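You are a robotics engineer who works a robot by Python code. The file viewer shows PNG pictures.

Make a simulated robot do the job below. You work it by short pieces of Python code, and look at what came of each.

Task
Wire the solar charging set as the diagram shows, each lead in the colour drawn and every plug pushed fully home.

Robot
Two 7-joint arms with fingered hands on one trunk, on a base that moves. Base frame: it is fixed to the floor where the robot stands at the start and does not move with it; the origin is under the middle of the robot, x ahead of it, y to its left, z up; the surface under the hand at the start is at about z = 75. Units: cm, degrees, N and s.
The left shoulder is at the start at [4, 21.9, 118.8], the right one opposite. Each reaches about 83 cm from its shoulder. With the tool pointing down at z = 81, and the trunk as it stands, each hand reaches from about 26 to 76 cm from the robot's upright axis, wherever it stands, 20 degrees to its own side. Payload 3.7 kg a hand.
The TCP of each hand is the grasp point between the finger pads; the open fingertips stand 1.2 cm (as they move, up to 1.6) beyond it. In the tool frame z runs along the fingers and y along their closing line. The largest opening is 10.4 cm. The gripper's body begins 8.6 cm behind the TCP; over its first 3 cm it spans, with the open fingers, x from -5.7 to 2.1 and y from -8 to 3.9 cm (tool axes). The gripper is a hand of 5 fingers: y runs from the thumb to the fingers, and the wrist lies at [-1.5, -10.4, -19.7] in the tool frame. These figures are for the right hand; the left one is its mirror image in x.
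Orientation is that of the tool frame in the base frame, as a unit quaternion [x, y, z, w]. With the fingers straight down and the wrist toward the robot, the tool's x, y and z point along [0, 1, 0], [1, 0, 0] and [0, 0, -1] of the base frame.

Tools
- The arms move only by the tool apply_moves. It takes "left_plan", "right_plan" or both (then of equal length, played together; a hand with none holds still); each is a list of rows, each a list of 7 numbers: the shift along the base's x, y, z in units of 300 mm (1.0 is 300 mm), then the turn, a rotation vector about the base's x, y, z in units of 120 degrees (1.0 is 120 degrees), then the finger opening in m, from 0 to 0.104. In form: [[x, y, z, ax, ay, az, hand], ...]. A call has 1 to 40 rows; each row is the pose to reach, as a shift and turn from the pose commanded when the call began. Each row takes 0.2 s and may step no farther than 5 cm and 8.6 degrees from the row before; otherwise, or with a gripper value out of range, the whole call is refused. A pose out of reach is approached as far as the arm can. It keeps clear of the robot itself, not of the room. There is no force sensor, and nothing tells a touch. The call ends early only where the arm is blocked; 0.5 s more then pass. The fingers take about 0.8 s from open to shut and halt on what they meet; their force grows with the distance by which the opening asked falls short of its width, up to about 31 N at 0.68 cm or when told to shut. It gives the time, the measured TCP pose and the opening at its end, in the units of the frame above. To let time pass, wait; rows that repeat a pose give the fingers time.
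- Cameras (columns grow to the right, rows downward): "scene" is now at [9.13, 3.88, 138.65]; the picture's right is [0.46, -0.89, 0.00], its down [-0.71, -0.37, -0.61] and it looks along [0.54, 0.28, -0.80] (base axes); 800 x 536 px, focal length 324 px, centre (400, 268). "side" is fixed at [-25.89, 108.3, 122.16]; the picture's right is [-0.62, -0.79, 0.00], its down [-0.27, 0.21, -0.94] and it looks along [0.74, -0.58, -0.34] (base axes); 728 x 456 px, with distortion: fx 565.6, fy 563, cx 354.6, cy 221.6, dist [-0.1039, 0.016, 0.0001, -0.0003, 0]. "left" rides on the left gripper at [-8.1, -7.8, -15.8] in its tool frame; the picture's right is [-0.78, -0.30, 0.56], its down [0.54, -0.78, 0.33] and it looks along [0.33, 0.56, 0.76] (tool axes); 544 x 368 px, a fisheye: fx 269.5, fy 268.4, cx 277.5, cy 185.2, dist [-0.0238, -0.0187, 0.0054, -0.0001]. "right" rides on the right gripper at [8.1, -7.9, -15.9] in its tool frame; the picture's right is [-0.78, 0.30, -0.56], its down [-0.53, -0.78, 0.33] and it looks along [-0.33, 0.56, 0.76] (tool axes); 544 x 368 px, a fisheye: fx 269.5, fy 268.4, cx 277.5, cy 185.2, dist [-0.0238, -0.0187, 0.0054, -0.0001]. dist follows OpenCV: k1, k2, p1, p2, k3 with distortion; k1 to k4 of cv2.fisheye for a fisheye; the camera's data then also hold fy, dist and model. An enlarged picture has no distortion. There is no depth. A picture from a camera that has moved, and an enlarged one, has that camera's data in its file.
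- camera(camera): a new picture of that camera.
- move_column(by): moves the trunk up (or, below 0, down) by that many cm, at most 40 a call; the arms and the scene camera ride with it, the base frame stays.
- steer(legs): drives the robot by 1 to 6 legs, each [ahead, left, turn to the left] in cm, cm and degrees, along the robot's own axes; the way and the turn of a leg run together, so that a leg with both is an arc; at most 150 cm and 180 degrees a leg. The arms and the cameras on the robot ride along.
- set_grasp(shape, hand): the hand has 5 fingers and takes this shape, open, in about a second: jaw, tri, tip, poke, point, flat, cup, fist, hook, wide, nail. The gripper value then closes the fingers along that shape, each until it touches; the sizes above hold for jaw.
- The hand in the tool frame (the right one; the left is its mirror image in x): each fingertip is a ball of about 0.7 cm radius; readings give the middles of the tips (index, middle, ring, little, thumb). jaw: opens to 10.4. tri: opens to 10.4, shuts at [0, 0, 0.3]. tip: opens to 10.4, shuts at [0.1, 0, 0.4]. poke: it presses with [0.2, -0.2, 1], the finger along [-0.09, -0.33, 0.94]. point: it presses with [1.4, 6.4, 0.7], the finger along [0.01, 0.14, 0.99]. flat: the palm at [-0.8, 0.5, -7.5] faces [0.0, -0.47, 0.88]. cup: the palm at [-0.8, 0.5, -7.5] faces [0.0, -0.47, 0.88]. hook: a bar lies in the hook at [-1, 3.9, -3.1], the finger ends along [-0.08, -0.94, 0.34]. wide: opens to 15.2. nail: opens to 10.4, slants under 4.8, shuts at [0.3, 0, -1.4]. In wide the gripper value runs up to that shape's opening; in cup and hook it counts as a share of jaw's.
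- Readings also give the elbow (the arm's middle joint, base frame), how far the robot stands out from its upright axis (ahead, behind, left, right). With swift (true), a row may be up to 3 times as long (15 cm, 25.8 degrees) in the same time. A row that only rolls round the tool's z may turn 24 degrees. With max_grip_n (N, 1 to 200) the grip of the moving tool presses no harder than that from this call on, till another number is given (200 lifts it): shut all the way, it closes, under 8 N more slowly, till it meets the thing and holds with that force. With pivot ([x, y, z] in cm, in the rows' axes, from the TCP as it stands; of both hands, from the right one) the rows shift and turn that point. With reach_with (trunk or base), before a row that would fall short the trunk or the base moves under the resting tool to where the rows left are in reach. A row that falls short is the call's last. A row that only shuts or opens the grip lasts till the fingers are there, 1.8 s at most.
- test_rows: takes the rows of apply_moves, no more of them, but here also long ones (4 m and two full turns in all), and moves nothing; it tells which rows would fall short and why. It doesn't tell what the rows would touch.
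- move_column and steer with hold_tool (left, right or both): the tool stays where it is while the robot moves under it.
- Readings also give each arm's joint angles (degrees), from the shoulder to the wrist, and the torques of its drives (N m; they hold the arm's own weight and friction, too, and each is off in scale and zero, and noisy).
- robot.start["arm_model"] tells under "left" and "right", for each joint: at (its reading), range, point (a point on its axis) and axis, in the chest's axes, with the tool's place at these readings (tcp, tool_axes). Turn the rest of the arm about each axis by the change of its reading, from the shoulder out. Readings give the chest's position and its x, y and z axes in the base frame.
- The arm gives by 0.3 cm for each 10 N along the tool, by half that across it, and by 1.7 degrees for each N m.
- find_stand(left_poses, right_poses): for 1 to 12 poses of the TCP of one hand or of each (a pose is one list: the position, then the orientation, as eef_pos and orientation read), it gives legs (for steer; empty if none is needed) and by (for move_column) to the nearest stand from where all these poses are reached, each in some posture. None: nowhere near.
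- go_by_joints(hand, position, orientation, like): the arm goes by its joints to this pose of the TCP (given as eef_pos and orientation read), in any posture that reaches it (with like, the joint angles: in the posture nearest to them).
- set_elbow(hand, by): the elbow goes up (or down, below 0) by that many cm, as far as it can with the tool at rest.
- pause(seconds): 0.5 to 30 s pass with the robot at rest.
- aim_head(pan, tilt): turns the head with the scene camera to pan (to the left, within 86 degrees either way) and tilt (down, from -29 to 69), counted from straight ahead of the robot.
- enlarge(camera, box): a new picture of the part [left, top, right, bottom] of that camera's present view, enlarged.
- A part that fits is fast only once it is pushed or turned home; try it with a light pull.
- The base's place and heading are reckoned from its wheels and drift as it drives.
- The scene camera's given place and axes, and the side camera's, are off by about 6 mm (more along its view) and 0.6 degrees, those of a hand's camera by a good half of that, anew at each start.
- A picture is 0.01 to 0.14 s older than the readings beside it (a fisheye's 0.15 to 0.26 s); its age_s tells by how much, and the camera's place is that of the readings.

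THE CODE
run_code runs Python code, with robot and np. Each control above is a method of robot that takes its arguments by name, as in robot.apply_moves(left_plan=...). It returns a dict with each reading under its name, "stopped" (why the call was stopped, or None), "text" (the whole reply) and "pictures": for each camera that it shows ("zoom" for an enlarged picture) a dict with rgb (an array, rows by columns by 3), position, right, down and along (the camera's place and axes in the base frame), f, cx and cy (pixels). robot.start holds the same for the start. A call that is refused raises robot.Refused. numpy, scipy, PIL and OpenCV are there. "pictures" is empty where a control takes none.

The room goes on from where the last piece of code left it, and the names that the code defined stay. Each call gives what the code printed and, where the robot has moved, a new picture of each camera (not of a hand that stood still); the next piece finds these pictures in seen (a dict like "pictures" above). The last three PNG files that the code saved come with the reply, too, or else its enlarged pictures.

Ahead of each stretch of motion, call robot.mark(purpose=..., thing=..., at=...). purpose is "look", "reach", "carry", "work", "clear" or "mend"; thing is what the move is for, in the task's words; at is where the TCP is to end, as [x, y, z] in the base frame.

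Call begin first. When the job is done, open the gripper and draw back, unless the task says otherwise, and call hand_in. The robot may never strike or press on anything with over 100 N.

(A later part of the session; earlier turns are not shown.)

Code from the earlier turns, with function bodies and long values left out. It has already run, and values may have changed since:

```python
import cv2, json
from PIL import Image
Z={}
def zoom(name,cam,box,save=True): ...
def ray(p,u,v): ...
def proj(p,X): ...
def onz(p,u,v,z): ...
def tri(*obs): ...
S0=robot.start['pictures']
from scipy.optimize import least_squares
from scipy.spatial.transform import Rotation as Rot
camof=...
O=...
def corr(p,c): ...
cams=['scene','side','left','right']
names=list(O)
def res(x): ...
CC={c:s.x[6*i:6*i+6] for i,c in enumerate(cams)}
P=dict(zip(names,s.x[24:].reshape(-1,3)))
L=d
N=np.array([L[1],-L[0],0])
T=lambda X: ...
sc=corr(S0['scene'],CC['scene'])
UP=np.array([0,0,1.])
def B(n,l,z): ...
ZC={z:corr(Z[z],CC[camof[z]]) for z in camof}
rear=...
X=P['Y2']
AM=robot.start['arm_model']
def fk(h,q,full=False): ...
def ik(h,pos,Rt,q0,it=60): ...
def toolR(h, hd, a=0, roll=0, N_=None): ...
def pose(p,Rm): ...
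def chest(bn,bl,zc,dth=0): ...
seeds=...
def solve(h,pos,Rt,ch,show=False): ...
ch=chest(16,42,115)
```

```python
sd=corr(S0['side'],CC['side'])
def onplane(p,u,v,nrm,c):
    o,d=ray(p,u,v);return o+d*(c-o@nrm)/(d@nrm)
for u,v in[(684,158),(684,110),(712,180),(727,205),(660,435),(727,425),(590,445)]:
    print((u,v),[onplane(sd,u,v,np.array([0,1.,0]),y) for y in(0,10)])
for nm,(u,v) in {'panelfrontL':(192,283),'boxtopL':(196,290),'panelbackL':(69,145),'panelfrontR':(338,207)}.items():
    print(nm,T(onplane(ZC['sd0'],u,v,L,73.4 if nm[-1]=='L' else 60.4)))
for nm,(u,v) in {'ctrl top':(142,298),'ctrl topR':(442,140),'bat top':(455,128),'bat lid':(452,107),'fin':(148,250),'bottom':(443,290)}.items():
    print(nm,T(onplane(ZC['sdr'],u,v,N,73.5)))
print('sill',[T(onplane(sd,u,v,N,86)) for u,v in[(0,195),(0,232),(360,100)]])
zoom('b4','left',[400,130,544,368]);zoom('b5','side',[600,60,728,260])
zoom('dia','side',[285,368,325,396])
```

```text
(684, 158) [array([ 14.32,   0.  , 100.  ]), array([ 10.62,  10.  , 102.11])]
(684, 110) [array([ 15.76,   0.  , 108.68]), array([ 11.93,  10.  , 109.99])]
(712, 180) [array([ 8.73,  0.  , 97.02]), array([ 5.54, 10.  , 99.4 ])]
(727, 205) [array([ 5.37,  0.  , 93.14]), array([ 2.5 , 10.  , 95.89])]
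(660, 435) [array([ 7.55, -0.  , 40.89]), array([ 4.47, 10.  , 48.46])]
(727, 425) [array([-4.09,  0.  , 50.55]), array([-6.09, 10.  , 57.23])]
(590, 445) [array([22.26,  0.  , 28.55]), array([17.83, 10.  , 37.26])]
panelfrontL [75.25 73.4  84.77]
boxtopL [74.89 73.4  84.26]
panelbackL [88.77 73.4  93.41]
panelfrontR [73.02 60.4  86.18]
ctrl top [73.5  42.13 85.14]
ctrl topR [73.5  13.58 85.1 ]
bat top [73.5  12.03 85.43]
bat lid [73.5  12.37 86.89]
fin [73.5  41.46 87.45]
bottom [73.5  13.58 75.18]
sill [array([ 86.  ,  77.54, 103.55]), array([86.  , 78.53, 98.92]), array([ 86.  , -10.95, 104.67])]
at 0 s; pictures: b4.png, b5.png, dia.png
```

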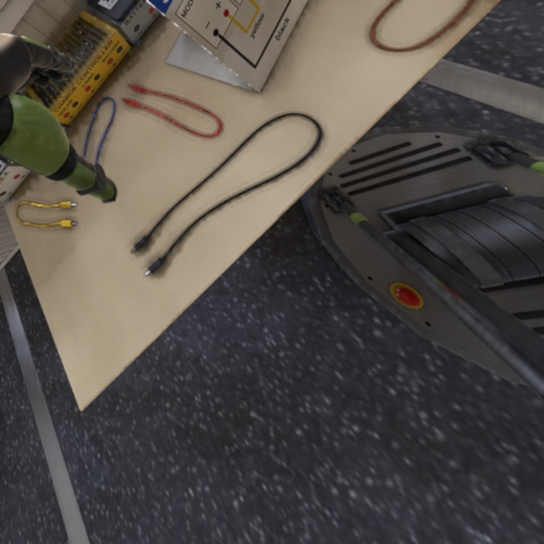

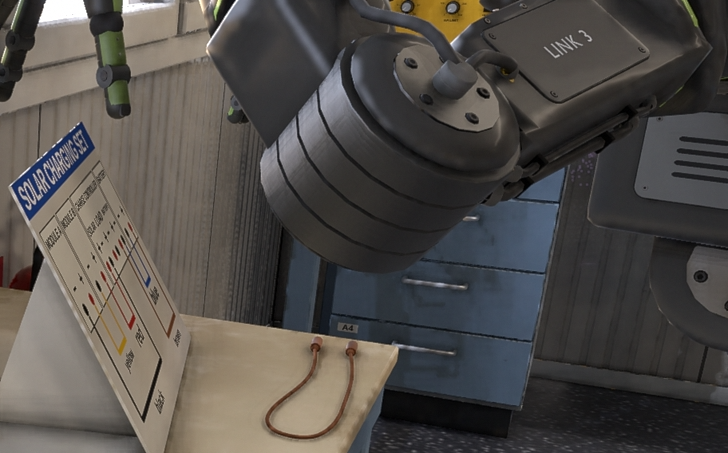

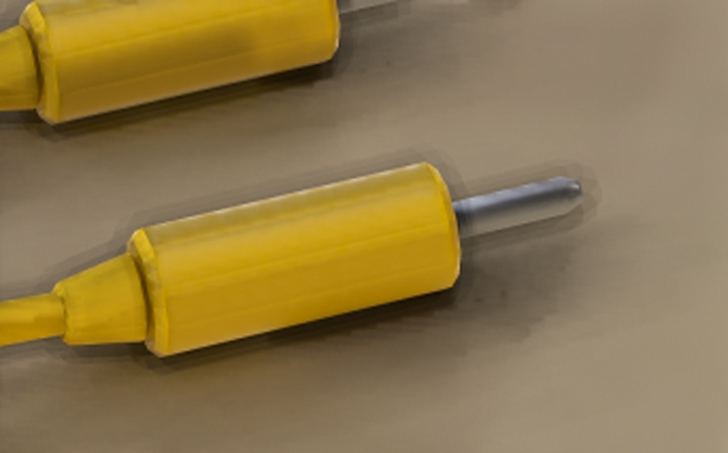

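```python
ZC.update({z:corr(Z[z],CC[c]) for z,c in{'b1':'right','b4':'left','b3':'scene','b2':'side','b5':'side'}.items()})
print('estop',tri((ZC['b1'],148,320),(ZC['b4'],407,296)))
print('hingeL',tri((ZC['b1'],268,187),(ZC['b4'],336,200)))
for u,v in[(303,200),(320,255),(380,315),(450,355),(530,390),(370,135),(440,130)]:print('base edge',onz(ZC['b4'],u,v,15),onz(ZC['b4'],u,v,22))
for u,v in[(85,390),(120,295),(190,215),(290,150),(400,148),(432,220),(425,275),(330,440),(150,488)]:print('base edge r',onz(ZC['b1'],u,v,15),onz(ZC['b1'],u,v,22))
print('leg',T(onz(ZC['b3'],467,357,0)),T(onz(ZC['b3'],497,360,0)),T(onz(ZC['b2'],470,422,0)))
print('corner',T(onz(ZC['b4'],81,410,75.1)))
print('chest shadow',[onz(sc,u,v,75) for u,v in[(195,343),(350,450),(470,533)]])
for bn,bl,zc in[(22,40,118.7)]:
  ch=chest(bn,bl,zc)
  for h,lst in{'left':[('A-',71.5,70.4,79.1,0,20,0),('B-',71.5,54.3,79.1,0,20,0),('B+',71.5,47.3,79.1,0,20,0),('B+',71.5,47.3,79.1,0,20,-15),('S-',71.5,35.4,79.1,0,20,-20),('Y1',58,56,75.7,-127,20,0),('K1',41,45,75.7,87,20,0),('R1',62.5,25,75.7,16,20,0)],
    'right':[('B+',71.5,47.3,79.1,0,20,0),('B+',71.5,47.3,79.1,0,20,15),('S+',71.5,39.4,79.1,0,20,0),('A-',71.5,70.4,79.1,0,20,25),('T+',71.5,2.9,79.1,0,20,-25),('U1',62,46,75.7,114,20,0),('K1',41,45,75.7,87,20,0),('R1',62.5,25,75.7,16,20,0)]}.items():
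    for nm,n_,l_,z_,hd,a,ro in lst:
        o=solve(h,B(n_,l_,z_),toolR(h,hd,a,ro),ch)
        print(h,nm,ro,len(o),*( [o[0][0].round(),o[0][1].round(),o[0][2].round(),o[0][3].round()] if o else []))
```

```text
estop (array([-6.87, 18.81, 27.56]), [0.04, 0.04])
hingeL (array([12.96, 16.47, 27.18]), [0.3, 0.3])
base edge [13.92 21.98 15.  ] [14.77 22.76 22.  ]
base edge [ 0.04 28.03 15.  ] [ 1.76 28.44 22.  ]
base edge [-13.91  24.93  15.  ] [-11.33  25.53  22.  ]
base edge [-21.75  18.04  15.  ] [-18.68  19.07  22.  ]
base edge [-27.39  10.46  15.  ] [-23.97  11.96  22.  ]
base edge [24.47 -5.59 15.  ] [24.66 -3.09 22.  ]
base edge [ 19.85 -18.38  15.  ] [ 20.33 -15.09  22.  ]
base edge r [-20.8   21.08  15.  ] [-17.14  20.34  22.  ]
base edge r [-9.61 26.7  15.  ] [-6.68 25.59 22.  ]
base edge r [ 2.65 26.44 15.  ] [ 4.77 25.34 22.  ]
base edge r [17.55 18.38 15.  ] [18.69 17.81 22.  ]
base edge r [24.99 -6.13 15.  ] [25.64 -5.08 22.  ]
base edge r [ 10.99 -25.09  15.  ] [ 12.56 -22.79  22.  ]
base edge r [ -0.43 -29.87  15.  ] [  1.89 -27.25  22.  ]
base edge r [-27.29 -24.18  15.  ] [-23.2  -21.94  22.  ]
base edge r [-31.36   2.81  15.  ] [-27.     3.27  22.  ]
leg [ 32.43 -38.99   0.  ] [ 32.64 -43.96  -0.  ] [ 33.87 -39.81   0.  ]
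corner [30.54 75.27 75.1 ]
chest shadow [array([13.63, 54.71, 75.  ]), array([12.64, 14.83, 75.  ]), array([12.07, -7.52, 75.  ])]
left A- 0 5 20.0 [ 14.   3.  -6.  97. -34. -95.  95.] [35. 63. 89.] [63. 60. 97.]
left B- 0 5 10.0 [  17.  -13.  -19.   88.  -48. -101.  106.] [37. 54. 90.] [63. 44. 97.]
left B+ 0 5 3.0 [  20.  -20.  -23.   78.  -52. -102.  113.] [38. 50. 92.] [63. 37. 97.]
left B+ -15 5 7.0 [  19.  -16.  -20.   88.  -36. -102.  112.] [37. 52. 91.] [63. 42. 99.]
left S- -20 3 2.0 [  27.  -21.  -32.   72.  -26. -103.  131.] [41. 49. 94.] [ 63.  32. 100.]
left Y1 0 5 35.0 [ -1.  35. -16. 109.  60. -64. -12.] [27. 79. 92.] [55. 69. 94.]
left K1 0 0
left R1 0 0
right B+ 0 0
right B+ 15 3 12.0 [  61.  -11.  -88.   60. -141.  100.   -9.] [ 53.  26. 104.] [63. 53. 99.]
right S+ 0 4 9.0 [  67.   -6. -100.   64. -134.  106.   -8.] [ 54.  23. 106.] [63. 50. 97.]
right A- 25 0
right T+ -25 7 20.0 [ 15.  15. -21.  88. -46. -95. 105.] [36. 11. 89.] [63. 20. 91.]
right U1 0 7 38.0 [ 21.  15. -52. 100.  21. -59.  38.] [38. 11. 90.] [56. 34. 94.]
right K1 0 5 20.0 [-28.   9. -55. 124. -39. -64.  63.] [12. 15. 90.] [30. 37. 94.]
right R1 0 7 17.0 [  0.   3. -32. 108. -39. -98. 104.] [28. 17. 87.] [52. 33. 94.]
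at 0 s; pictures: none, as the robot has not moved
```

```python
robot.mark(purpose='reach',thing='yellow lead plug',at=[float(x) for x in B(58,56,75.8)])
r=robot.set_grasp(shape='tip',hand='left');print(r['text'])
zoom('h1','side',[380,0,540,120]);zoom('h2','scene',[140,10,320,190])
```

```text
t: 0.9
left_eef_pos: [35.4, 42.77, 111.75]
left_orientation: [0.707, 0.707, -0.002, 0.0]
left_width: 10.33
left_shape: tip
left_fingertips: [[-0.12, 5.89, 0.31], [0.86, -0.25, -4.31], [2.5, -0.8, -5.08], [3.63, -0.93, -5.53], [0.02, -5.88, 0.16]]
left_joint angles: [-11.3, 76.8, 49.8, 122.3, 83.0, -95.3, 21.9]
left_joint torques: [5.78, 16.98, 4.64, -1.57, -0.22, 1.17, 0.06]
left_elbow: [4.15, 53.27, 113.04]
right_eef_pos: [42.52, 1.4, 105.59]
right_orientation: [0.707, 0.707, -0.001, -0.001]
right_width: 10.35
right_shape: jaw
right_fingertips: [[0.59, 5.85, 0.31], [-1.1, 5.91, 0.38], [-2.84, 5.87, 0.12], [-4.26, 5.65, -1.85], [-0.01, -5.89, 0.23]]
right_joint angles: [89.3, 15.9, -76.4, 115.5, -122.8, 105.8, -89.6]
right_joint torques: [17.26, 1.02, 5.0, -0.4, -0.81, -0.06, -0.1]
right_elbow: [34.86, -28.82, 118.96]
trunk travel left (down, up): [-42.5, 4.6]
robot x, y, heading: [0.02, 0.06, 0.0]
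stands out: [50.2, 32.6, 60.1, 34.8]
chest position: [0.12, 0.2, 118.71]
chest axes: [[1.0, 0.0, -0.0014], [0.0, 1.0, -0.002], [0.0014, 0.002, 1.0]]
head pan, tilt: [27.5, 52.6]
at 1 s; pictures: scene, side, h1.png, h2.png
```

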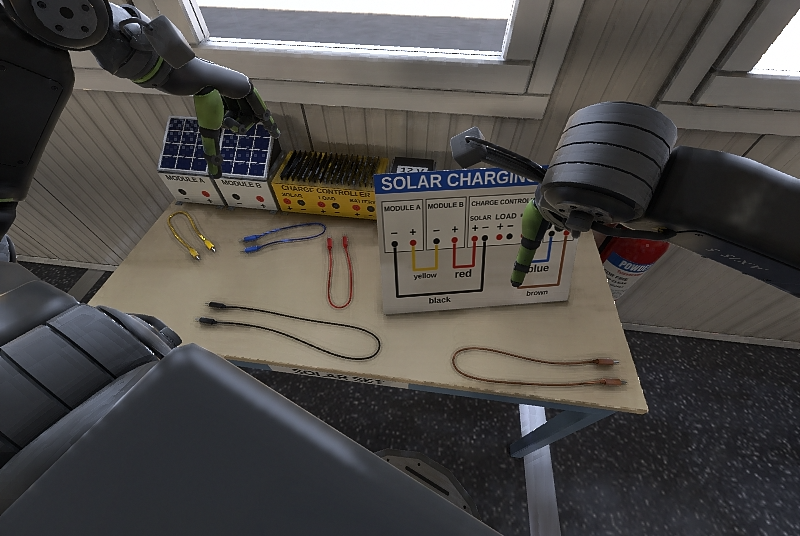

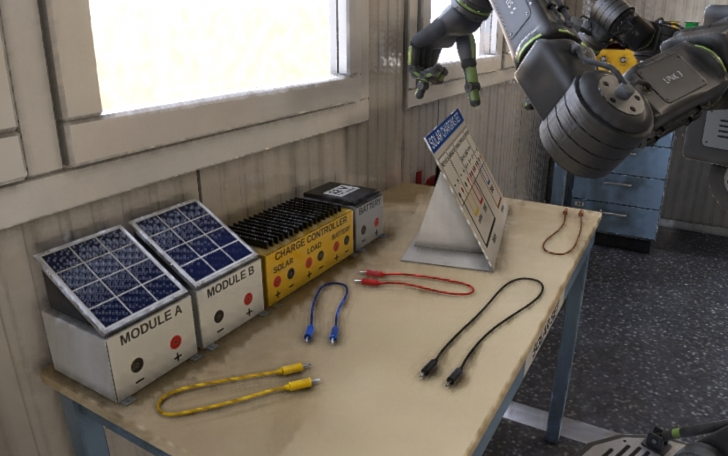

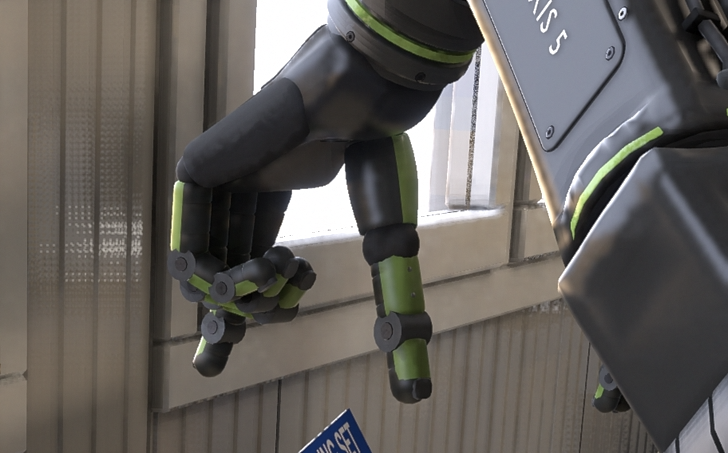

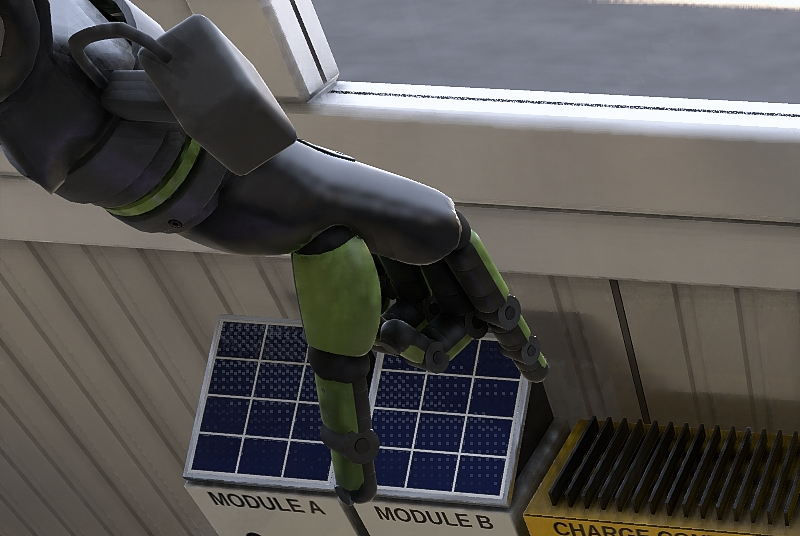

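```python
# camera corrections, kept in each camera's own frame
def axes(p): return np.c_[p['right'],p['down'],p['along']]
CK={c:np.r_[axes(S0[c]).T@CC[c][:3],axes(S0[c]).T@CC[c][3:]] for c in cams}
tgt=B(22,40,0);th=np.arctan2(N[1],N[0])
M=np.array([[np.sin(th)/th,-(1-np.cos(th))/th],[(1-np.cos(th))/th,np.sin(th)/th]])
ab=np.linalg.solve(M,tgt[:2]);print(ab)
robot.mark(purpose='reach',thing='yellow lead plug',at=[float(x) for x in B(58,56,75.8)])
r=robot.steer(legs=[[float(ab[0]),float(ab[1]),float(np.degrees(th))]]);print(r['stopped'],r['robot x, y, heading'])
r=robot.aim_head(pan=0,tilt=56);print(r['text'])
```

```text
[14.45 43.57]
None [6.63, 45.38, 20.6]
t: 5.7
left_eef_pos: [24.92, 97.62, 111.69]
left_orientation: [0.57, 0.822, -0.001, 0.0]
left_width: 10.4
left_shape: tip
left_fingertips: [[0.06, 5.82, 0.16], [0.84, -0.26, -4.65], [2.51, -0.7, -5.47], [3.59, -0.82, -6.19], [0.01, -5.99, 0.16]]
left_joint angles: [-11.3, 76.7, 49.8, 122.2, 83.0, -95.3, 21.8]
left_joint torques: [6.15, 15.92, 4.84, -1.34, -0.15, 1.1, 0.04]
left_elbow: [-8.16, 96.24, 113.0]
right_eef_pos: [46.01, 61.41, 105.46]
right_orientation: [0.57, 0.822, -0.001, -0.001]
right_width: 10.35
right_shape: jaw
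right_fingertips: [[0.59, 5.85, 0.31], [-1.1, 5.91, 0.38], [-2.84, 5.87, 0.12], [-4.26, 5.65, -1.85], [-0.01, -5.89, 0.23]]
right_joint angles: [89.3, 15.9, -76.5, 115.4, -122.8, 105.8, -89.6]
right_joint torques: [17.23, 0.46, 5.17, -0.28, -0.77, -0.06, -0.12]
right_elbow: [49.34, 30.45, 119.08]
trunk travel left (down, up): [-42.5, 4.6]
robot x, y, heading: [6.63, 45.38, 20.6]
stands out: [50.2, 32.6, 60.1, 34.7]
chest position: [6.79, 45.4, 118.81]
chest axes: [[0.9365, 0.3507, -0.0014], [-0.3507, 0.9365, -0.002], [0.0006, 0.0024, 1.0]]
head pan, tilt: [0.0, 56.0]
at 6 s; pictures: scene, right, left, side
```

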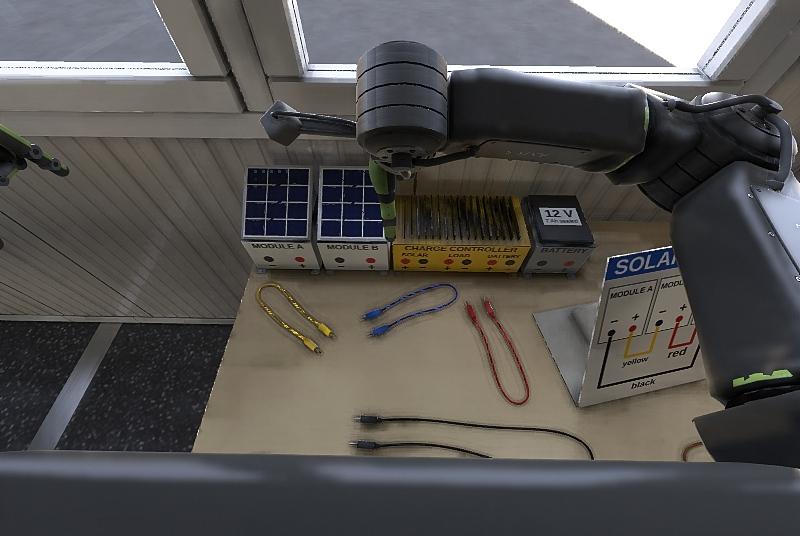

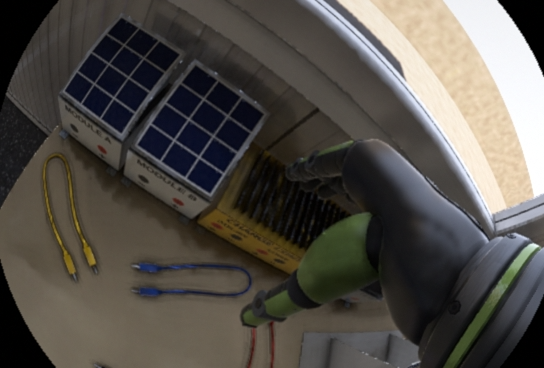

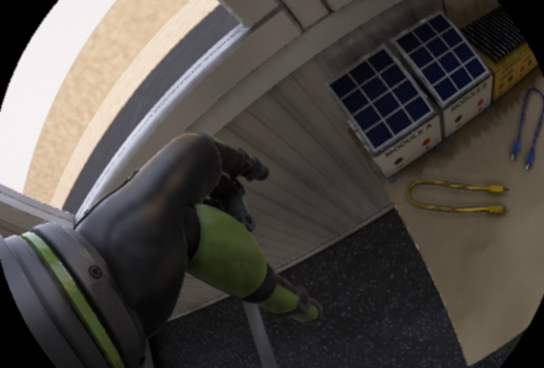

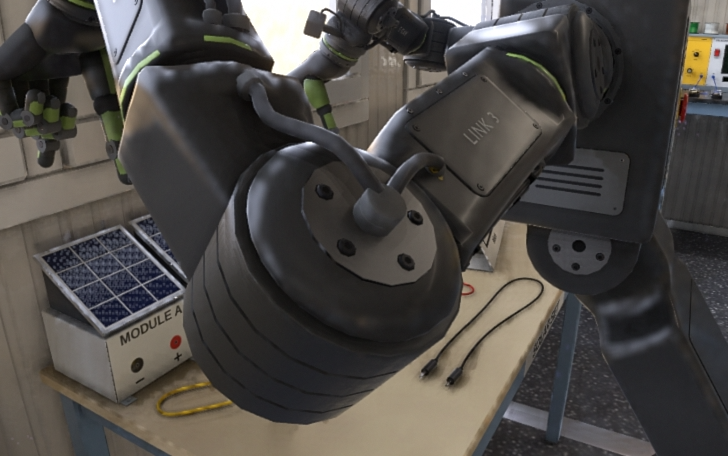

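```python
SL={'A-':70.36,'A+':63.35,'B-':54.30,'B+':47.30,'S+':39.44,'S-':35.44,'L+':29.72,'L-':25.72,'C+':20.0,'C-':16.0,'T-':8.92,'T+':2.92}
SOCK={k:np.array([73.5,l,79.11]) for k,l in SL.items()}
psi0=np.degrees(np.arctan2(N[1],N[0]))
STAND={0:np.array([psi0,0,0,0.]),1:np.array([psi0,0,0,0.])};cur=1
def b2t(st=None):
    s=STAND[cur] if st is None else st
    return Rot.from_euler('z',-s[0],degrees=True).as_matrix(),np.array(s[1:4])
def tcam(p,cam,st=None,ck=None):
    c=CK[cam] if ck is None else ck
    A=axes(p);U,_,Vt=np.linalg.svd(A);A=U@Vt
    pos=np.array(p['position'])+A@c[:3];A=A@Rot.from_rotvec(np.radians(c[3:6])).as_matrix()
    Rm,t=b2t(STAND[0] if cam=='side' else st)
    q=dict(p);q['position']=Rm@pos+t;A=Rm@A;q['right'],q['down'],q['along']=A.T
    return q
def projN(p,X):
    c=(np.atleast_2d(X)-p['position'])@axes(p)
    m=p.get('model');fx=p['f'];fy=p.get('fy',fx)
    K=np.array([[fx,0,p['cx']],[0,fy,p['cy']],[0,0,1.]])
    if m=='fisheye':
        rr=np.hypot(c[:,0],c[:,1]);t=np.arctan2(rr,c[:,2]);k=p['dist'];td=t*(1+k[0]*t**2+k[1]*t**4+k[2]*t**6+k[3]*t**8)
        return np.c_[fx*td*c[:,0]/rr+p['cx'],fy*td*c[:,1]/rr+p['cy']]
    if m=='radial':return cv2.projectPoints(c.reshape(-1,1,3),np.zeros(3),np.zeros(3),K,np.array(p['dist']))[0].reshape(-1,2)
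    return np.c_[fx*c[:,0]/c[:,2]+p['cx'],fy*c[:,1]/c[:,2]+p['cy']]
FULL={}
def full(cam):
    FULL[cam]=robot.camera(camera=cam)['pictures'][cam];return FULL[cam]
def look(name,cam,X,half,save=True):
    # enlarged picture round table point X, half-width in cm
    p=tcam(full(cam),cam);u,v=projN(p,X)[0];hh,ww=p['rgb'].shape[:2]
    hp=half*p['f']/np.linalg.norm(np.array(X)-p['position'])
    asp=1 if cam in('left','right') else hh/ww
    hp=max(hp,ww/12 if asp!=1 else 30)
    u=np.clip(u,hp,ww-hp);v=np.clip(v,hp*asp,hh-hp*asp)
    z=zoom(name,cam,[int(round(u-hp)),int(round(v-hp*asp)),int(round(u+hp)),int(round(v+hp*asp))],save)
    z['cam']=cam;z['st']=cur;return z
def TC(name):
    z=Z[name];return tcam(z,z['cam'],STAND[z['st']])
for z in camof:Z[z]['cam']=camof[z];Z[z]['st']=0
def rect(p,o,e1,e2,w,h,s):
    a,b=np.meshgrid((np.arange(int(w*s)+1)/s-w/2),(np.arange(int(h*s)+1)/s-h/2))
    X=np.array(o)+a.reshape(-1,1)*np.array(e1)+b.reshape(-1,1)*np.array(e2)
    uv=projN(p,X).astype(np.float32)
    return cv2.remap(p['rgb'],uv[:,0].reshape(a.shape),uv[:,1].reshape(a.shape),cv2.INTER_CUBIC)
def face(name,k,w=4,s=50): return rect(TC(name),SOCK[k],[0,-1,0],[0,0,-1],w,w,s)
look('s1a','scene',[73,59,79],14,False);look('s1b','scene',[73,32,79],14,False);look('s1c','scene',[73,12,79],14,False)
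look('r1a','right',[73,59,79],16,False);look('l1a','left',[73,62,79],16,False)
rows=[np.hstack([face(z,k) for z,k in row]) for row in [[('s1a','A-'),('s1a','A+'),('s1a','B-'),('s1a','B+')],[('s1b','S+'),('s1b','S-'),('s1c','T-'),('s1c','T+')],[('r1a',k) for k in['A-','A+','B-','B+']],[('l1a',k) for k in['A-','A+','B-','B+']],[('sdA',k) for k in['A-','A+','B-','B+']]]]
Image.fromarray(np.vstack(rows)).save('faces.png')
```

```text
at 6 s; pictures: faces.png
```

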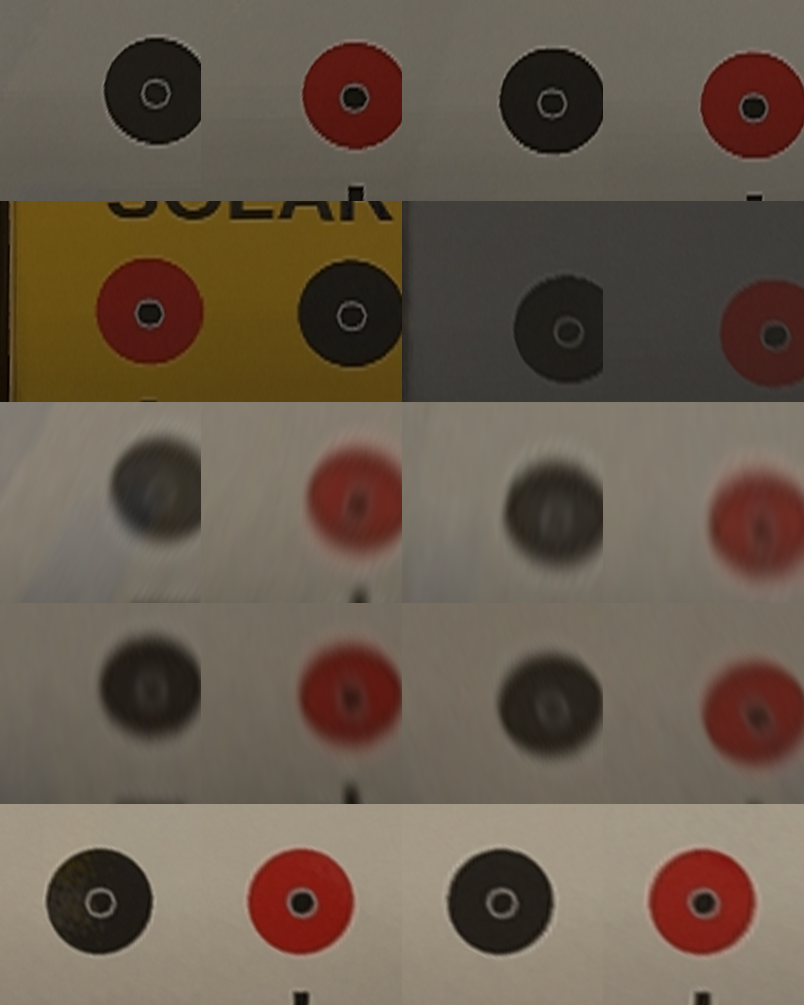

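```python
def detect(name,k,w=6,s=40):
    p=TC(name);uv=projN(p,SOCK[k])[0];hh,ww=p['rgb'].shape[:2]
    if not(5<uv[0]<ww-5 and 5<uv[1]<hh-5):return None
    im=rect(p,SOCK[k],[0,-1,0],[0,0,-1],w,w,s).astype(np.float32)
    ch=np.log(im[...,1]+8)
    n=int(1.35*s);a,b=np.meshgrid(np.arange(-n,n+1),np.arange(-n,n+1));rr=np.hypot(a,b)/s
    t=np.clip((rr-1.06)/0.08+.5,0,1).astype(np.float32);mask=((rr<1.35)&(rr>0.5)).astype(np.float32)
    m=np.nan_to_num(cv2.matchTemplate(ch,t,cv2.TM_CCOEFF_NORMED,mask=mask),posinf=0,neginf=0)
    j,i=np.unravel_index(m.argmax(),m.shape)
    if not(0<i<m.shape[1]-1 and 0<j<m.shape[0]-1):return None
    sub=lambda a,b,c:0.5*(a-c)/(a-2*b+c)
    x=(i+sub(*m[j,i-1:i+2])+n)/s-w/2;y=(j+sub(*m[j-1:j+2,i])+n)/s-w/2
    X=SOCK[k]+[0,-x,-y];return projN(p,X)[0],float(m.max()),X-SOCK[k]
OBS=[]
def addsock(name,ks=None,thr=0.9,add=True):
    for k in ks or SOCK:
        d=detect(name,k)
        if d is not None and d[1]>thr:
            if add:OBS.append((name,k,d[0]))
            print(name,k,round(d[1],3),d[2],end=' | ')
    print()
for z in['scA','scB','sdA','sdr','lfD','lfR','lfY','rt0','s1a','s1b','s1c','r1a','l1a']:addsock(z)
for k in names[12:]:
    for z,u,v in O[k]:OBS.append((z,k,np.array([u,v],float)))
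FREE={k:T(P[k]) for k in names[12:]}
look('s1p','scene',[57,52,75.7],9);look('r1p','right',[57,52,75.7],8);look('l1p','left',[57,52,75.7],9)
```

```text
scA A- 0.934 [ 0.    0.01 -0.01] | scA A+ 0.978 [ 0.   -0.   -0.01] | scA B- 0.965 [ 0.    0.02 -0.01] | scA B+ 0.986 [ 0.   -0.   -0.01] | scA S+ 0.989 [ 0.    0.04 -0.  ] | 
scB S+ 0.989 [ 0.    0.04 -0.01] | scB S- 0.974 [ 0.    0.03 -0.  ] | scB L+ 0.952 [ 0.    0.03 -0.01] | scB L- 0.942 [0.   0.03 0.  ] | scB C+ 0.987 [ 0.    0.03 -0.  ] | scB C- 0.975 [0.   0.02 0.  ] | 
sdA A- 0.98 [0.   0.02 0.06] | sdA A+ 0.981 [0.   0.01 0.05] | sdA B- 0.983 [0.   0.04 0.05] | sdA B+ 0.979 [0.   0.03 0.04] | sdA S+ 0.959 [0.   0.07 0.04] | sdA S- 0.932 [0.   0.06 0.03] | 
sdr S+ 0.97 [0.   0.07 0.05] | sdr S- 0.939 [0.   0.06 0.04] | sdr L+ 0.98 [0.   0.07 0.04] | sdr L- 0.978 [0.   0.06 0.04] | sdr C+ 0.98 [0.   0.07 0.04] | sdr C- 0.981 [0.   0.07 0.04] | sdr T- 0.98 [0.   0.03 0.04] | sdr T+ 0.971 [0.   0.02 0.03] | 
lfD S- 0.954 [ 0.   -0.02  0.08] | lfD L+ 0.929 [ 0.  -0.   0.1] | lfD L- 0.954 [ 0.   -0.01  0.09] | lfD C+ 0.949 [0.   0.01 0.09] | lfD C- 0.962 [0.   0.02 0.1 ] | lfD T- 0.967 [ 0.  -0.   0.1] | 
lfR S- 0.969 [ 0.   -0.02  0.08] | lfR L+ 0.944 [0.   0.   0.09] | lfR L- 0.968 [ 0.   -0.    0.08] | 
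lfY A- 0.95 [ 0.   -0.    0.06] | lfY A+ 0.948 [ 0.   -0.03  0.06] | 
rt0 L+ 0.926 [ 0.   -0.06  0.13] | rt0 L- 0.901 [ 0.   -0.04  0.13] | 
s1a A- 0.964 [ 0.   -1.13  0.18] | s1a A+ 0.982 [ 0.   -1.08  0.09] | s1a B- 0.966 [ 0.   -1.01 -0.02] | s1a B+ 0.984 [ 0.   -1.01 -0.11] | 
s1b S+ 0.992 [ 0.   -0.98 -0.2 ] | s1b S- 0.979 [ 0.   -1.   -0.25] | s1b L+ 0.984 [ 0.   -1.02 -0.32] | s1b L- 0.975 [ 0.   -1.07 -0.37] | s1b C+ 0.987 [ 0.   -1.11 -0.44] | 
s1c L- 0.987 [ 0.   -1.07 -0.36] | s1c C+ 0.991 [ 0.   -1.11 -0.43] | s1c C- 0.987 [ 0.   -1.16 -0.48] | s1c T- 0.98 [ 0.   -1.31 -0.57] | s1c T+ 0.987 [ 0.   -1.42 -0.65] | 
r1a A- 0.933 [ 0.   -1.25  0.24] | r1a A+ 0.922 [ 0.   -1.16  0.03] | r1a B- 0.928 [ 0.   -1.09 -0.25] | r1a B+ 0.922 [ 0.   -1.17 -0.48] | 
l1a A- 0.91 [ 0.   -1.02  0.31] | l1a A+ 0.907 [ 0.   -1.    0.15] | l1a B- 0.935 [ 0.   -0.97 -0.05] | l1a B+ 0.938 [ 0.   -1.05 -0.22] | l1a S+ 0.951 [ 0.   -1.11 -0.4 ] |
at 6 s; pictures: s1p.png, r1p.png, l1p.png
```

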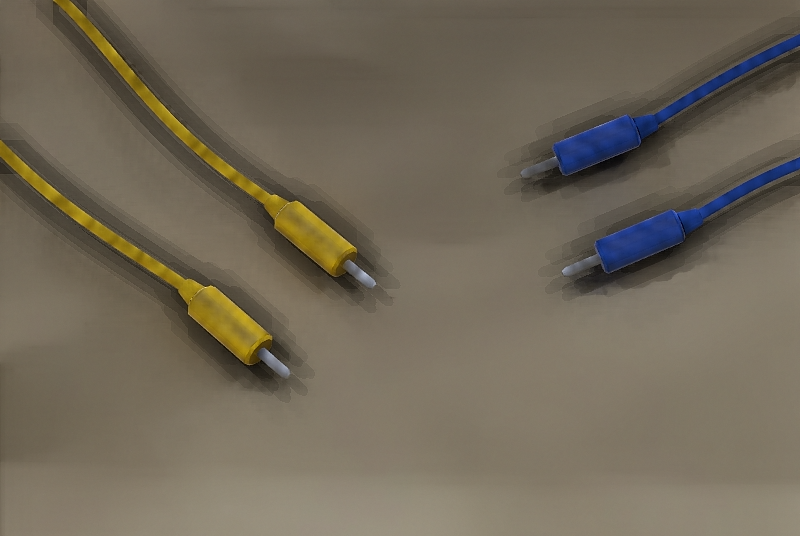

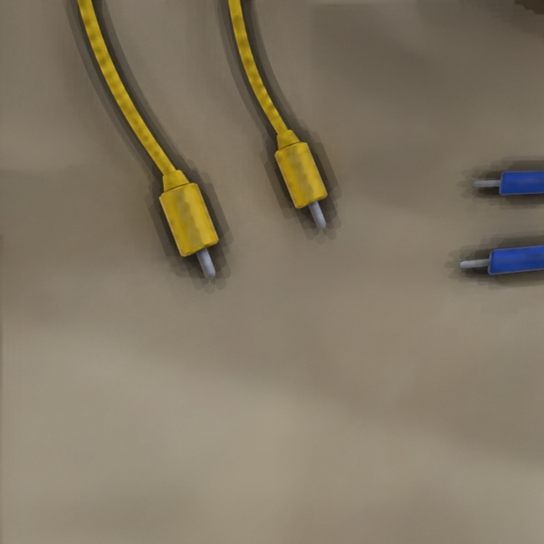

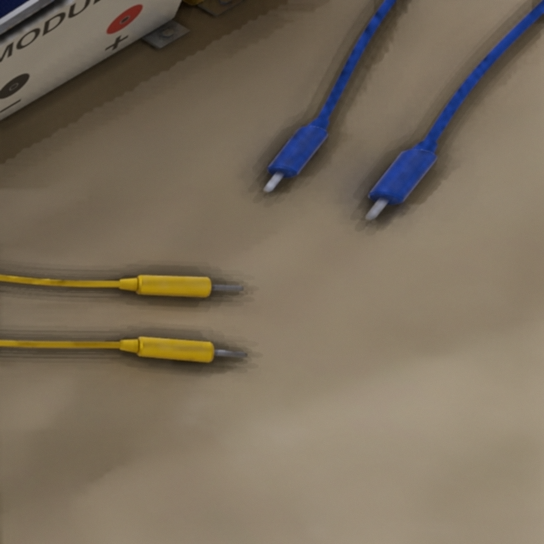

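```python
def ob(name,**kw):
    for k,uv in kw.items():OBS.append((name,k,np.array(uv,float)))
ob('s1p',Y1=(375,285.5),Y2=(289,375),U1=(521,174.5),U2=(563,272.5))
ob('r1p',Y1=(322.5,227),Y2=(211,276.5),U1=(474,184),U2=(460,265))
ob('l1p',Y1=(244,289.5),Y2=(247,355.5),U1=(266,191),U2=(368,219))
def tcam(p,cam,st=None,ck=None):
    c=CK[cam] if ck is None else ck
    A=axes(p);U,_,Vt=np.linalg.svd(A);A=U@Vt
    pos=np.array(p['position'])+A@c[:3];A=A@Rot.from_rotvec(np.radians(c[3:6])).as_matrix()
    Rm,t=b2t(STAND[0] if (cam=='side' and st is None) else st)
    q=dict(p);q['position']=Rm@pos+t;A=Rm@A;q['right'],q['down'],q['along']=A.T;q['cx']=p['cx']-.5;q['cy']=p['cy']-.5
    return q
def TC(name):
    z=Z[name];return tcam(z,z['cam'],STAND[0 if z['cam']=='side' else z['st']])
sig={'scene':(.6,.6),'side':(.6,.6),'left':(.3,.35),'right':(.3,.35)}
def BA(verbose=True):
    sts=sorted(STAND);fk_=list(FREE);sk=list(SOCK)
    x0=np.r_[np.concatenate([CK[c] for c in cams]),np.concatenate([STAND[s][:3] for s in sts]),STAND[0][3],[SOCK[k][1] for k in sk],np.concatenate([FREE[k] for k in fk_])]
    by={}
    for z,k,uv in OBS:by.setdefault(z,[]).append((k,uv))
    def unpack(x):
        ck={c:x[6*i:6*i+6] for i,c in enumerate(cams)};o=24
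        tz=x[o+3*len(sts)];st={s:np.r_[x[o+3*i:o+3*i+3],tz] for i,s in enumerate(sts)};o+=3*len(sts)+1
        pts={k:np.array([73.5,x[o+i],79.11]) for i,k in enumerate(sk)};o+=len(sk)
        pts.update({k:x[o+3*i:o+3*i+3] for i,k in enumerate(fk_)});return ck,st,pts
    def res(x,det=None):
        ck,st,pts=unpack(x);r=[]
        for z,l in by.items():
            c=Z[z]['cam'];p=tcam(Z[z],c,st[0 if c=='side' else Z[z]['st']],ck[c])
            X=np.array([pts[k] for k,_ in l]);uv=np.array([u for _,u in l]);D=np.linalg.norm(X-p['position'],axis=1)[:,None]
            e=(projN(p,X)-uv)*D/p['f'];s=np.hypot(0.03,D/p['f']*np.array([[.4 if k in SOCK else 1.] for k,_ in l]))
            r+=list((e/s).ravel())
            if det is not None:det[z]=np.abs(e).max().round(2)
        for c in cams:r+=list(ck[c][:3]/sig[c][0])+list(ck[c][3:]/sig[c][1])
        r+=[(pts[k][1]-SL[k])/0.03 for k in sk]
        zs=np.array([pts[k][2] for k in['Y1','Y2','U1','U2','K1','K2','R1','R2']]);r+=list((zs-zs.mean())/0.03)
        return np.array(r)
    s=least_squares(res,x0,loss='soft_l1',x_scale='jac',max_nfev=30);ck,st,pts=unpack(s.x)
    CK.update(ck);STAND.update(st);SOCK.update({k:pts[k] for k in sk});FREE.update({k:pts[k] for k in fk_})
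    det={};res(s.x,det);cov=np.linalg.inv(s.jac.T@s.jac);sd_=np.sqrt(np.diag(cov))
    if verbose:
        for i,c in enumerate(cams):print(c,CK[c],'+-',sd_[6*i:6*i+6])
        print(STAND,sd_[24:24+3*len(sts)+1]);print({k:float(v) for k,v in det.items()});print('rms',np.sqrt(np.mean(s.fun**2)))
BA()
print({k:v for k,v in FREE.items() if k[0]!='d'});print({k:round(float(v[1]),2) for k,v in SOCK.items()})
```

```text
scene [ 0.8   0.37 -0.53  0.13 -0.61 -0.74] +- [0.16 0.21 0.21 0.11 0.13 0.15]
side [-0.09 -0.66  0.12  0.13 -0.09  0.24] +- [0.29 0.27 0.23 0.08 0.18 0.12]
left [-0.14 -0.02  0.03  0.16  0.21 -0.01] +- [0.16 0.17 0.2  0.16 0.1  0.14]
right [-0.2  -0.41  0.3  -0.23 -0.   -0.2 ] +- [0.2  0.17 0.21 0.17 0.15 0.17]
{0: array([20.99, -0.15,  0.17,  0.1 ]), 1: array([20.42,  0.39,  0.47,  0.1 ])} [0.19 0.09 0.12 0.18 0.18 0.14 0.25]
{'scA': 0.01, 'scB': 0.07, 'sdA': 0.01, 'sdr': 0.08, 'lfD': 0.04, 'lfR': 0.14, 'lfY': 0.02, 'rt0': 0.42, 's1a': 0.01, 's1b': 0.01, 's1c': 0.02, 'r1a': 0.04, 'l1a': 0.03, 'scY': 0.09, 'sdP': 0.03, 'scK': 0.02, 'sdK': 0.04, 'diag': 0.04, 'sdS': 0.06, 'diag2': 0.03, 's1p': 0.05, 'r1p': 0.08, 'l1p': 0.11}
rms 0.4799830024522931
{'Y1': array([56.35, 53.64, 75.77]), 'Y2': array([53.15, 56.09, 75.77]), 'U1': array([60.62, 48.92, 75.76]), 'U2': array([56.95, 47.19, 75.76]), 'K1': array([41.36, 48.39, 75.76]), 'K2': array([37.34, 48.64, 75.78]), 'R1': array([65.4 , 26.01, 75.76]), 'R2': array([66.49, 22.06, 75.76])}
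{'A-': 70.35, 'A+': 63.33, 'B-': 54.3, 'B+': 47.29, 'S+': 39.47, 'S-': 35.45, 'L+': 29.74, 'L-': 25.73, 'C+': 20.02, 'C-': 16.01, 'T-': 8.89, 'T+': 2.89}
at 6 s; pictures: none, as the robot has not moved
```

```python
z=zoom('stand1','scene',[500,225,740,425]);z['cam']='scene';z['st']=1
z=zoom('stand2','right',[290,290,440,368]);z['cam']='right';z['st']=1
print({k:v for k,v in FREE.items() if k[0]=='d'})
```

```text
{'dTL': array([ 58.65,  11.04, 101.67]), 'dBL': array([43.97,  7.88, 75.47]), 'dTR': array([ 67.7 , -29.69, 101.62]), 'dBR': array([ 52.89, -33.31,  75.71]), 'dA-': array([52.45,  6.39, 89.77]), 'dS+': array([56.32, -9.76, 89.39]), 'dL-': array([ 57.75, -16.93,  89.58]), 'dT-': array([ 59.73, -25.72,  89.64]), 'dback': array([62.62, 11.86, 75.33])}
at 6 s; pictures: stand1.png, stand2.png
```

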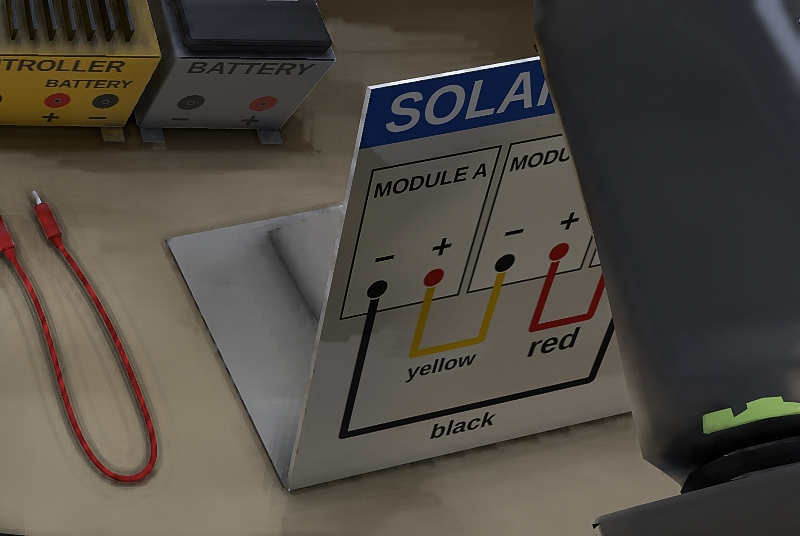

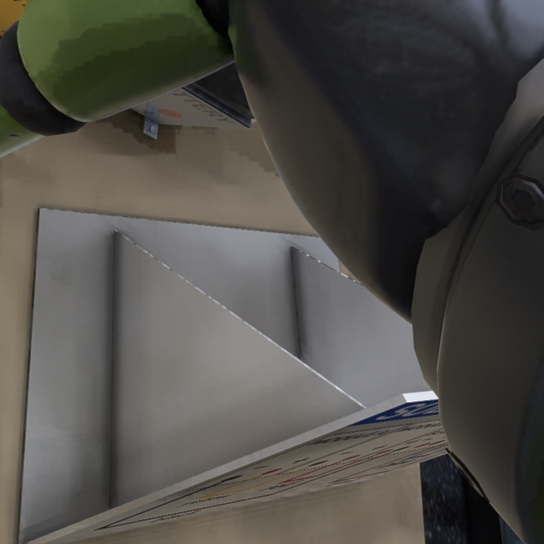

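```python
print('rib',onz(TC('stand1'),268,231,75.4),onz(TC('stand2'),115,230,75.4),onz(TC('stand2'),293,248,75.4))
from scipy.spatial import cKDTree
from scipy.spatial.transform import Slerp
def quad(a,b,c,d,s=0.7):
    a,b,c,d=map(np.array,(a,b,c,d));m=int(np.linalg.norm(b-a)/s)+2;n=int(max(np.linalg.norm(d-a),np.linalg.norm(c-b))/s)+2
    u,v=np.meshgrid(np.linspace(0,1,m),np.linspace(0,1,n));u=u.reshape(-1,1);v=v.reshape(-1,1)
    return (a*(1-u)+b*u)*(1-v)+(d*(1-u)+c*u)*v
rib=onz(TC('stand1'),268,231,75.4)
ENV={'stand':np.vstack([quad([44,7.9,75.4],[52.9,-33.3,75.4],[67.7,-29.7,101.7],[58.65,11.04,101.7]),quad(rib,rib-[17.5,3.8,0],rib+[-7,-1.5,20],rib+[-7,-1.5,20])]),
'dev':np.vstack([quad([73.5,44,75],[73.5,74,75],[73.3,74,86.2],[73.3,44,86.2]),quad([73.3,44,86.2],[73.3,74,86.2],[87,74,95],[87,44,95]),quad([73.5,0,75],[73.5,43,75],[73.5,43,85.2],[73.5,0,85.2]),quad([74.8,13,87.6],[74.8,43,87.6],[87,43,87.6],[87,13,87.6]),quad([73.6,0,87],[73.6,12,87],[87,12,87],[87,0,87])]),
'wall':quad([84,-40,98],[84,110,98],[84,110,140],[84,-40,140],2),'table':quad([30.5,-44,75.13],[30.5,75,75.13],[73.5,75,75.13],[73.5,-44,75.13],1.)}
TREE={k:cKDTree(v) for k,v in ENV.items()}
def caps(a,b,r,n=5): return [np.r_[np.array(a)*(1-t)+np.array(b)*t,r] for t in np.linspace(0,1,n)]
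HS=np.array(caps([-1.5,-7.2,-15.3],[-1.5,-5.5,-13],4.5,2)+caps([-1.5,-4.5,-11.5],[-1.5,1.5,-8],3.2,3)+caps([1,-2,-10],[1,2.5,-7.5],1.5,3)+caps([-4.3,-3,-10],[-4.3,3,-8],1.6,3)+caps([-4.6,3,-8],[-4.6,3,-4.6],1.1,3)+caps([-1,2,-3.4],[-4,1.5,-4.6],1.1,3)+caps([0,-3.5,-9],[0,-3.5,-3],1.6,4)+caps([.6,3,-7],[.3,3.2,-2.5],1.1,3)+caps([8.4,-8.5,-16.7],[9,-9.6,-18.2],2.5,2)+caps([8,-9.5,-18],[1,-9.5,-18],1.3,4))
def spheres(h,q,ch):
    c,Rc=ch;p,Rm,pts,axs=fk(h,q,True);hs=HS.copy()
    if h=='left':hs[:,0]*=-1
    S=[np.c_[hs[:,:3]@Rm.T+p,hs[:,3]]]
    w=pts[5];e=pts[3]
    S.append(np.array(caps(w-axs[5]*2.5,w+axs[5]*2.5,5.8,3)+caps(w,e,6,8)+caps(e-axs[3]*3,e+axs[3]*3,7.3,3)+caps(e,pts[1],6.5,6)))
    S=np.vstack(S);S[:,:3]=S[:,:3]@Rc.T+c;return S
def clear(S): 
    o={}
    for k,t in TREE.items():
        d=t.query(S[:,:3])[0]-S[:,3];o[k]=(round(float(d.min()),1),int(d.argmin()))
    return o
ST=r
def tpose(h,r=None):
    r=ST if r is None else r;Rm,t=b2t();return Rm@np.array(r[h+'_eef_pos'])+t,Rm@Rot.from_quat(r[h+'_orientation']).as_matrix()
def tchest(r=None):
    r=ST if r is None else r;Rm,t=b2t();return Rm@np.array(r['chest position'])+t,Rm@np.array(r['chest axes']).T
def tR(h,hd,a=25,roll=0): return toolR(h,hd,a,roll,np.array([1.,0,0]))
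def hdar(h,Rm,a=25):
    x=Rm[:,0]*(1 if h=='right' else -1);d=x*np.cos(np.radians(a))+Rm[:,2]*np.sin(np.radians(a));return np.degrees(np.arctan2(d[1],d[0])).round(1),np.degrees(np.arcsin(d[2])).round(1)
from scipy.interpolate import PchipInterpolator
from scipy.spatial.transform import RotationSpline
def path(h,wps,v=3.5,w=7.5,n=None,start=None,ease=True):
    # wps: list of (pos,R,opening) in the table frame; smooth path through them
    p0,R0=tpose(h) if start is None else start
    Ps=np.array([p0]+[x[0] for x in wps]);Rs=Rot.from_matrix([R0]+[x[1] for x in wps]);Gs=np.array([GRIP[h]]+[x[2] for x in wps])
    seg=np.maximum(np.maximum(np.linalg.norm(np.diff(Ps,axis=0),axis=1)/v,np.degrees((Rs[1:]*Rs[:-1].inv()).magnitude())/w),0.3)
    s=np.r_[0,np.cumsum(seg)];fp=PchipInterpolator(s,Ps) if len(s)>2 else (lambda t:Ps[0]+np.outer(t/s[-1],Ps[1]-Ps[0]));fr=Slerp(s,Rs)
    m=n or int(np.ceil(s[-1]))+(2 if ease else 0)
    while True:
        wt=np.ones(m)
        if ease and m>=4:wt[0]=.6;wt[-2]=.7;wt[-1]=.35
        t=np.minimum(np.cumsum(wt)/wt.sum()*s[-1],s[-1]);pp=fp(t);rr=fr(t)
        dp=np.linalg.norm(np.diff(np.vstack([p0,pp]),axis=0),axis=1).max();ra=Rot.concatenate([Rs[0],rr]);dr=np.degrees((ra[1:]*ra[:-1].inv()).magnitude()).max()
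        if dp<4.8 and dr<8.3:break
        m+=1
    return [(pp[i],rr[i].as_matrix(),float(np.interp(t[i],s,Gs))) for i in range(m)]
GRIP={'left':10.4,'right':10.4}
def rows(h,pl,start=None):
    p0,R0=tpose(h) if start is None else start;Rm,_=b2t();out=[];prev=np.zeros(3)
    for p,R_,g in pl:
        rv=Rot.from_matrix(Rm.T@R_@R0.T@Rm).as_rotvec();an=np.linalg.norm(rv)
        if an>1e-6:
            alt=rv*(1-2*np.pi/an)
            if np.linalg.norm(alt-prev)<np.linalg.norm(rv-prev):rv=alt
        prev=rv;out.append([float(x) for x in np.r_[Rm.T@(p-p0)/30,np.degrees(rv)/120,min(g,10.4)/100]])
    return out
def sim(h,pl,q0=None,ch=None,every=0):
    ch=ch or tchest();c,Rc=ch;q=np.array(ST[h+'_joint angles'] if q0 is None else q0);worst={};Ss=[]
    for i,(p,R_,g) in enumerate(pl):
        q,ok=ik(h,Rc.T@(p-c),Rc.T@R_,q);S=spheres(h,q,ch);Ss.append(S)
        for k,(d,j) in clear(S).items():
            if k not in worst or d<worst[k][0]:worst[k]=(d,j,i)
        if not ok or i==len(pl)-1 or(every and i%every==0):print(h,i,ok,q.round(),'elbow',(c+Rc@fk(h,q,True)[2][3]).round())
    print(worst);return q,Ss
def gap(S1,S2): return (np.linalg.norm(S1[:,None,:3]-S2[None,:,:3],axis=2)-S1[:,None,3]-S2[None,:,3]).min().round(1)
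def mark(purpose,thing,X):
    Rm,t=b2t();robot.mark(purpose=purpose,thing=thing,at=[round(float(x),1) for x in Rm.T@(np.array(X)-t)])
def report(h):
    p,R_=tpose(h);Rm,t=b2t()
    print(h,'t',ST['t'],'tcp',p,'hd,pitch',hdar(h,R_),'w',ST[h+'_width'],'q',ST[h+'_joint angles'],'elbow',(Rm@ST[h+'_elbow']+t).round(),'tips',ST[h+'_fingertips'][0],ST[h+'_fingertips'][4],'chest',tchest()[0],clear(spheres(h,ST[h+'_joint angles'],tchest())))
def go(left=None,right=None,**kw):
    global ST
    a={}
    for h,pl in(('left',left),('right',right)):
        if pl:a[h+'_plan']=rows(h,pl)
    ST=robot.apply_moves(**a,**kw)
    if ST['stopped']:print('STOPPED',ST['stopped'],ST['text'][:400])
    for h,pl in(('left',left),('right',right)):
        if pl:
            GRIP[h]=pl[-1][2];report(h);p,R_=tpose(h);print('  miss',p-pl[-1][0],np.degrees(Rot.from_matrix(R_@pl[-1][1].T).as_rotvec()))
    return ST
def dirv(hd): return np.array([np.cos(np.radians(hd)),np.sin(np.radians(hd)),0])
tip=FREE['Y1'];rear_=onz(TC('s1p'),285,211,75.76);d=tip-rear_;hd=np.degrees(np.arctan2(d[1],d[0]));print(hd,np.linalg.norm(d))
g=tip-3.15*dirv(hd);Rg=tR('left',hd);tcp=g+[0,0,.1]-Rg@[0,0,.4];print(tcp)
plL=path('left',[(tcp+[0,4,14],Rot.from_matrix(Rg).as_matrix(),4),(tcp+[0,0,4],Rg,3.0)])
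plR=path('right',[(np.array([56,32,88.]),tR('right',114),10.4)],n=len(plL))
print(len(plL),len(plR))
qL,SLs=sim('left',plL,every=4);qR,SRs=sim('right',plR,every=4);print([gap(a,b) for a,b in zip(SLs,SRs)])
print(robot.test_rows(left_plan=rows('left',plL),right_plan=rows('right',plR))['text'])
```

```text
rib [63.51  3.57 75.4 ] [63.48  3.37 75.4 ] [ 68.86 -21.78  75.4 ]
-127.8935679592289 4.40873613015381
[58.39 56.26 76.23]
15 15
left 0 True [-12.  77.  48. 124.  84. -93.  23.] elbow [ 26.  94. 113.]
left 4 True [-16.  80.  30. 130.  89. -71.  23.] elbow [ 27.  94. 114.]
left 8 True [-41. 108.  19. 125. 109. -25.   4.] elbow [ 34.  92. 125.]
left 11 False [-64. 122.  27. 118. 145.  -8. -35.] elbow [ 43.  89. 125.]
left 12 False [-64. 124.  29. 117. 161.  -3. -52.] elbow [ 44.  88. 126.]
left 13 False [-64. 125.  31. 116. 162.  -1. -55.] elbow [ 44.  88. 126.]
left 14 False [-64. 125.  32. 116. 160.   0. -53.] elbow [ 44.  88. 126.]
{'stand': (44.4, 23, 14), 'dev': (6.7, 13, 12), 'wall': (11.2, 10, 14), 'table': (14.0, 20, 11)}
right 0 True [  88.   17.  -77.  117. -124.  104.  -90.] elbow [ 57.  11. 118.]
right 4 True [  78.   31.  -78.  129. -130.   92.  -92.] elbow [ 54.   4. 114.]
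right 8 True [  68.   45.  -80.  136. -136.   74.  -99.] elbow [ 49.  -3. 110.]
right 12 True [  58.   59.  -84.  135. -140.   50. -109.] elbow [ 42.  -8. 109.]
right 14 True [  56.   62.  -85.  134. -140.   43. -112.] elbow [ 41.  -8. 110.]
{'stand': (3.5, 41, 4), 'dev': (12.2, 13, 13), 'wall': (14.7, 4, 0), 'table': (14.0, 20, 14)}
[np.float64(19.9), np.float64(19.7), np.float64(19.6), np.float64(19.8), np.float64(20.1), np.float64(20.7), np.float64(21.5), np.float64(22.5), np.float64(23.2), np.float64(22.2), np.float64(21.5), np.float64(21.0), np.float64(21.1), np.float64(21.8), np.float64(22.4)]
left hand would fall short: row 13, 14, 15 (row 13: joint 1 at its end (1 is at the shoulder); short by 2.6 cm and 0.0 degrees; another posture of the arm reaches the last pose; with reach_with the robot looks for a place from which the rows are in reach)
left fingertips at the last pose, as now bent (base frame): [[40.3, 70.6, 80.1], [35.3, 75.2, 84.1], [35.5, 77.0, 84.2], [35.8, 78.3, 84.3], [29.0, 74.1, 80.1]]
right fingertips at the last pose, as now bent (base frame): [[44.8, 53.4, 88.0], [45.9, 52.4, 87.2], [47.1, 51.2, 86.9], [48.5, 49.5, 88.0], [36.8, 44.8, 87.8]]
at 6 s; pictures: scene, side
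```

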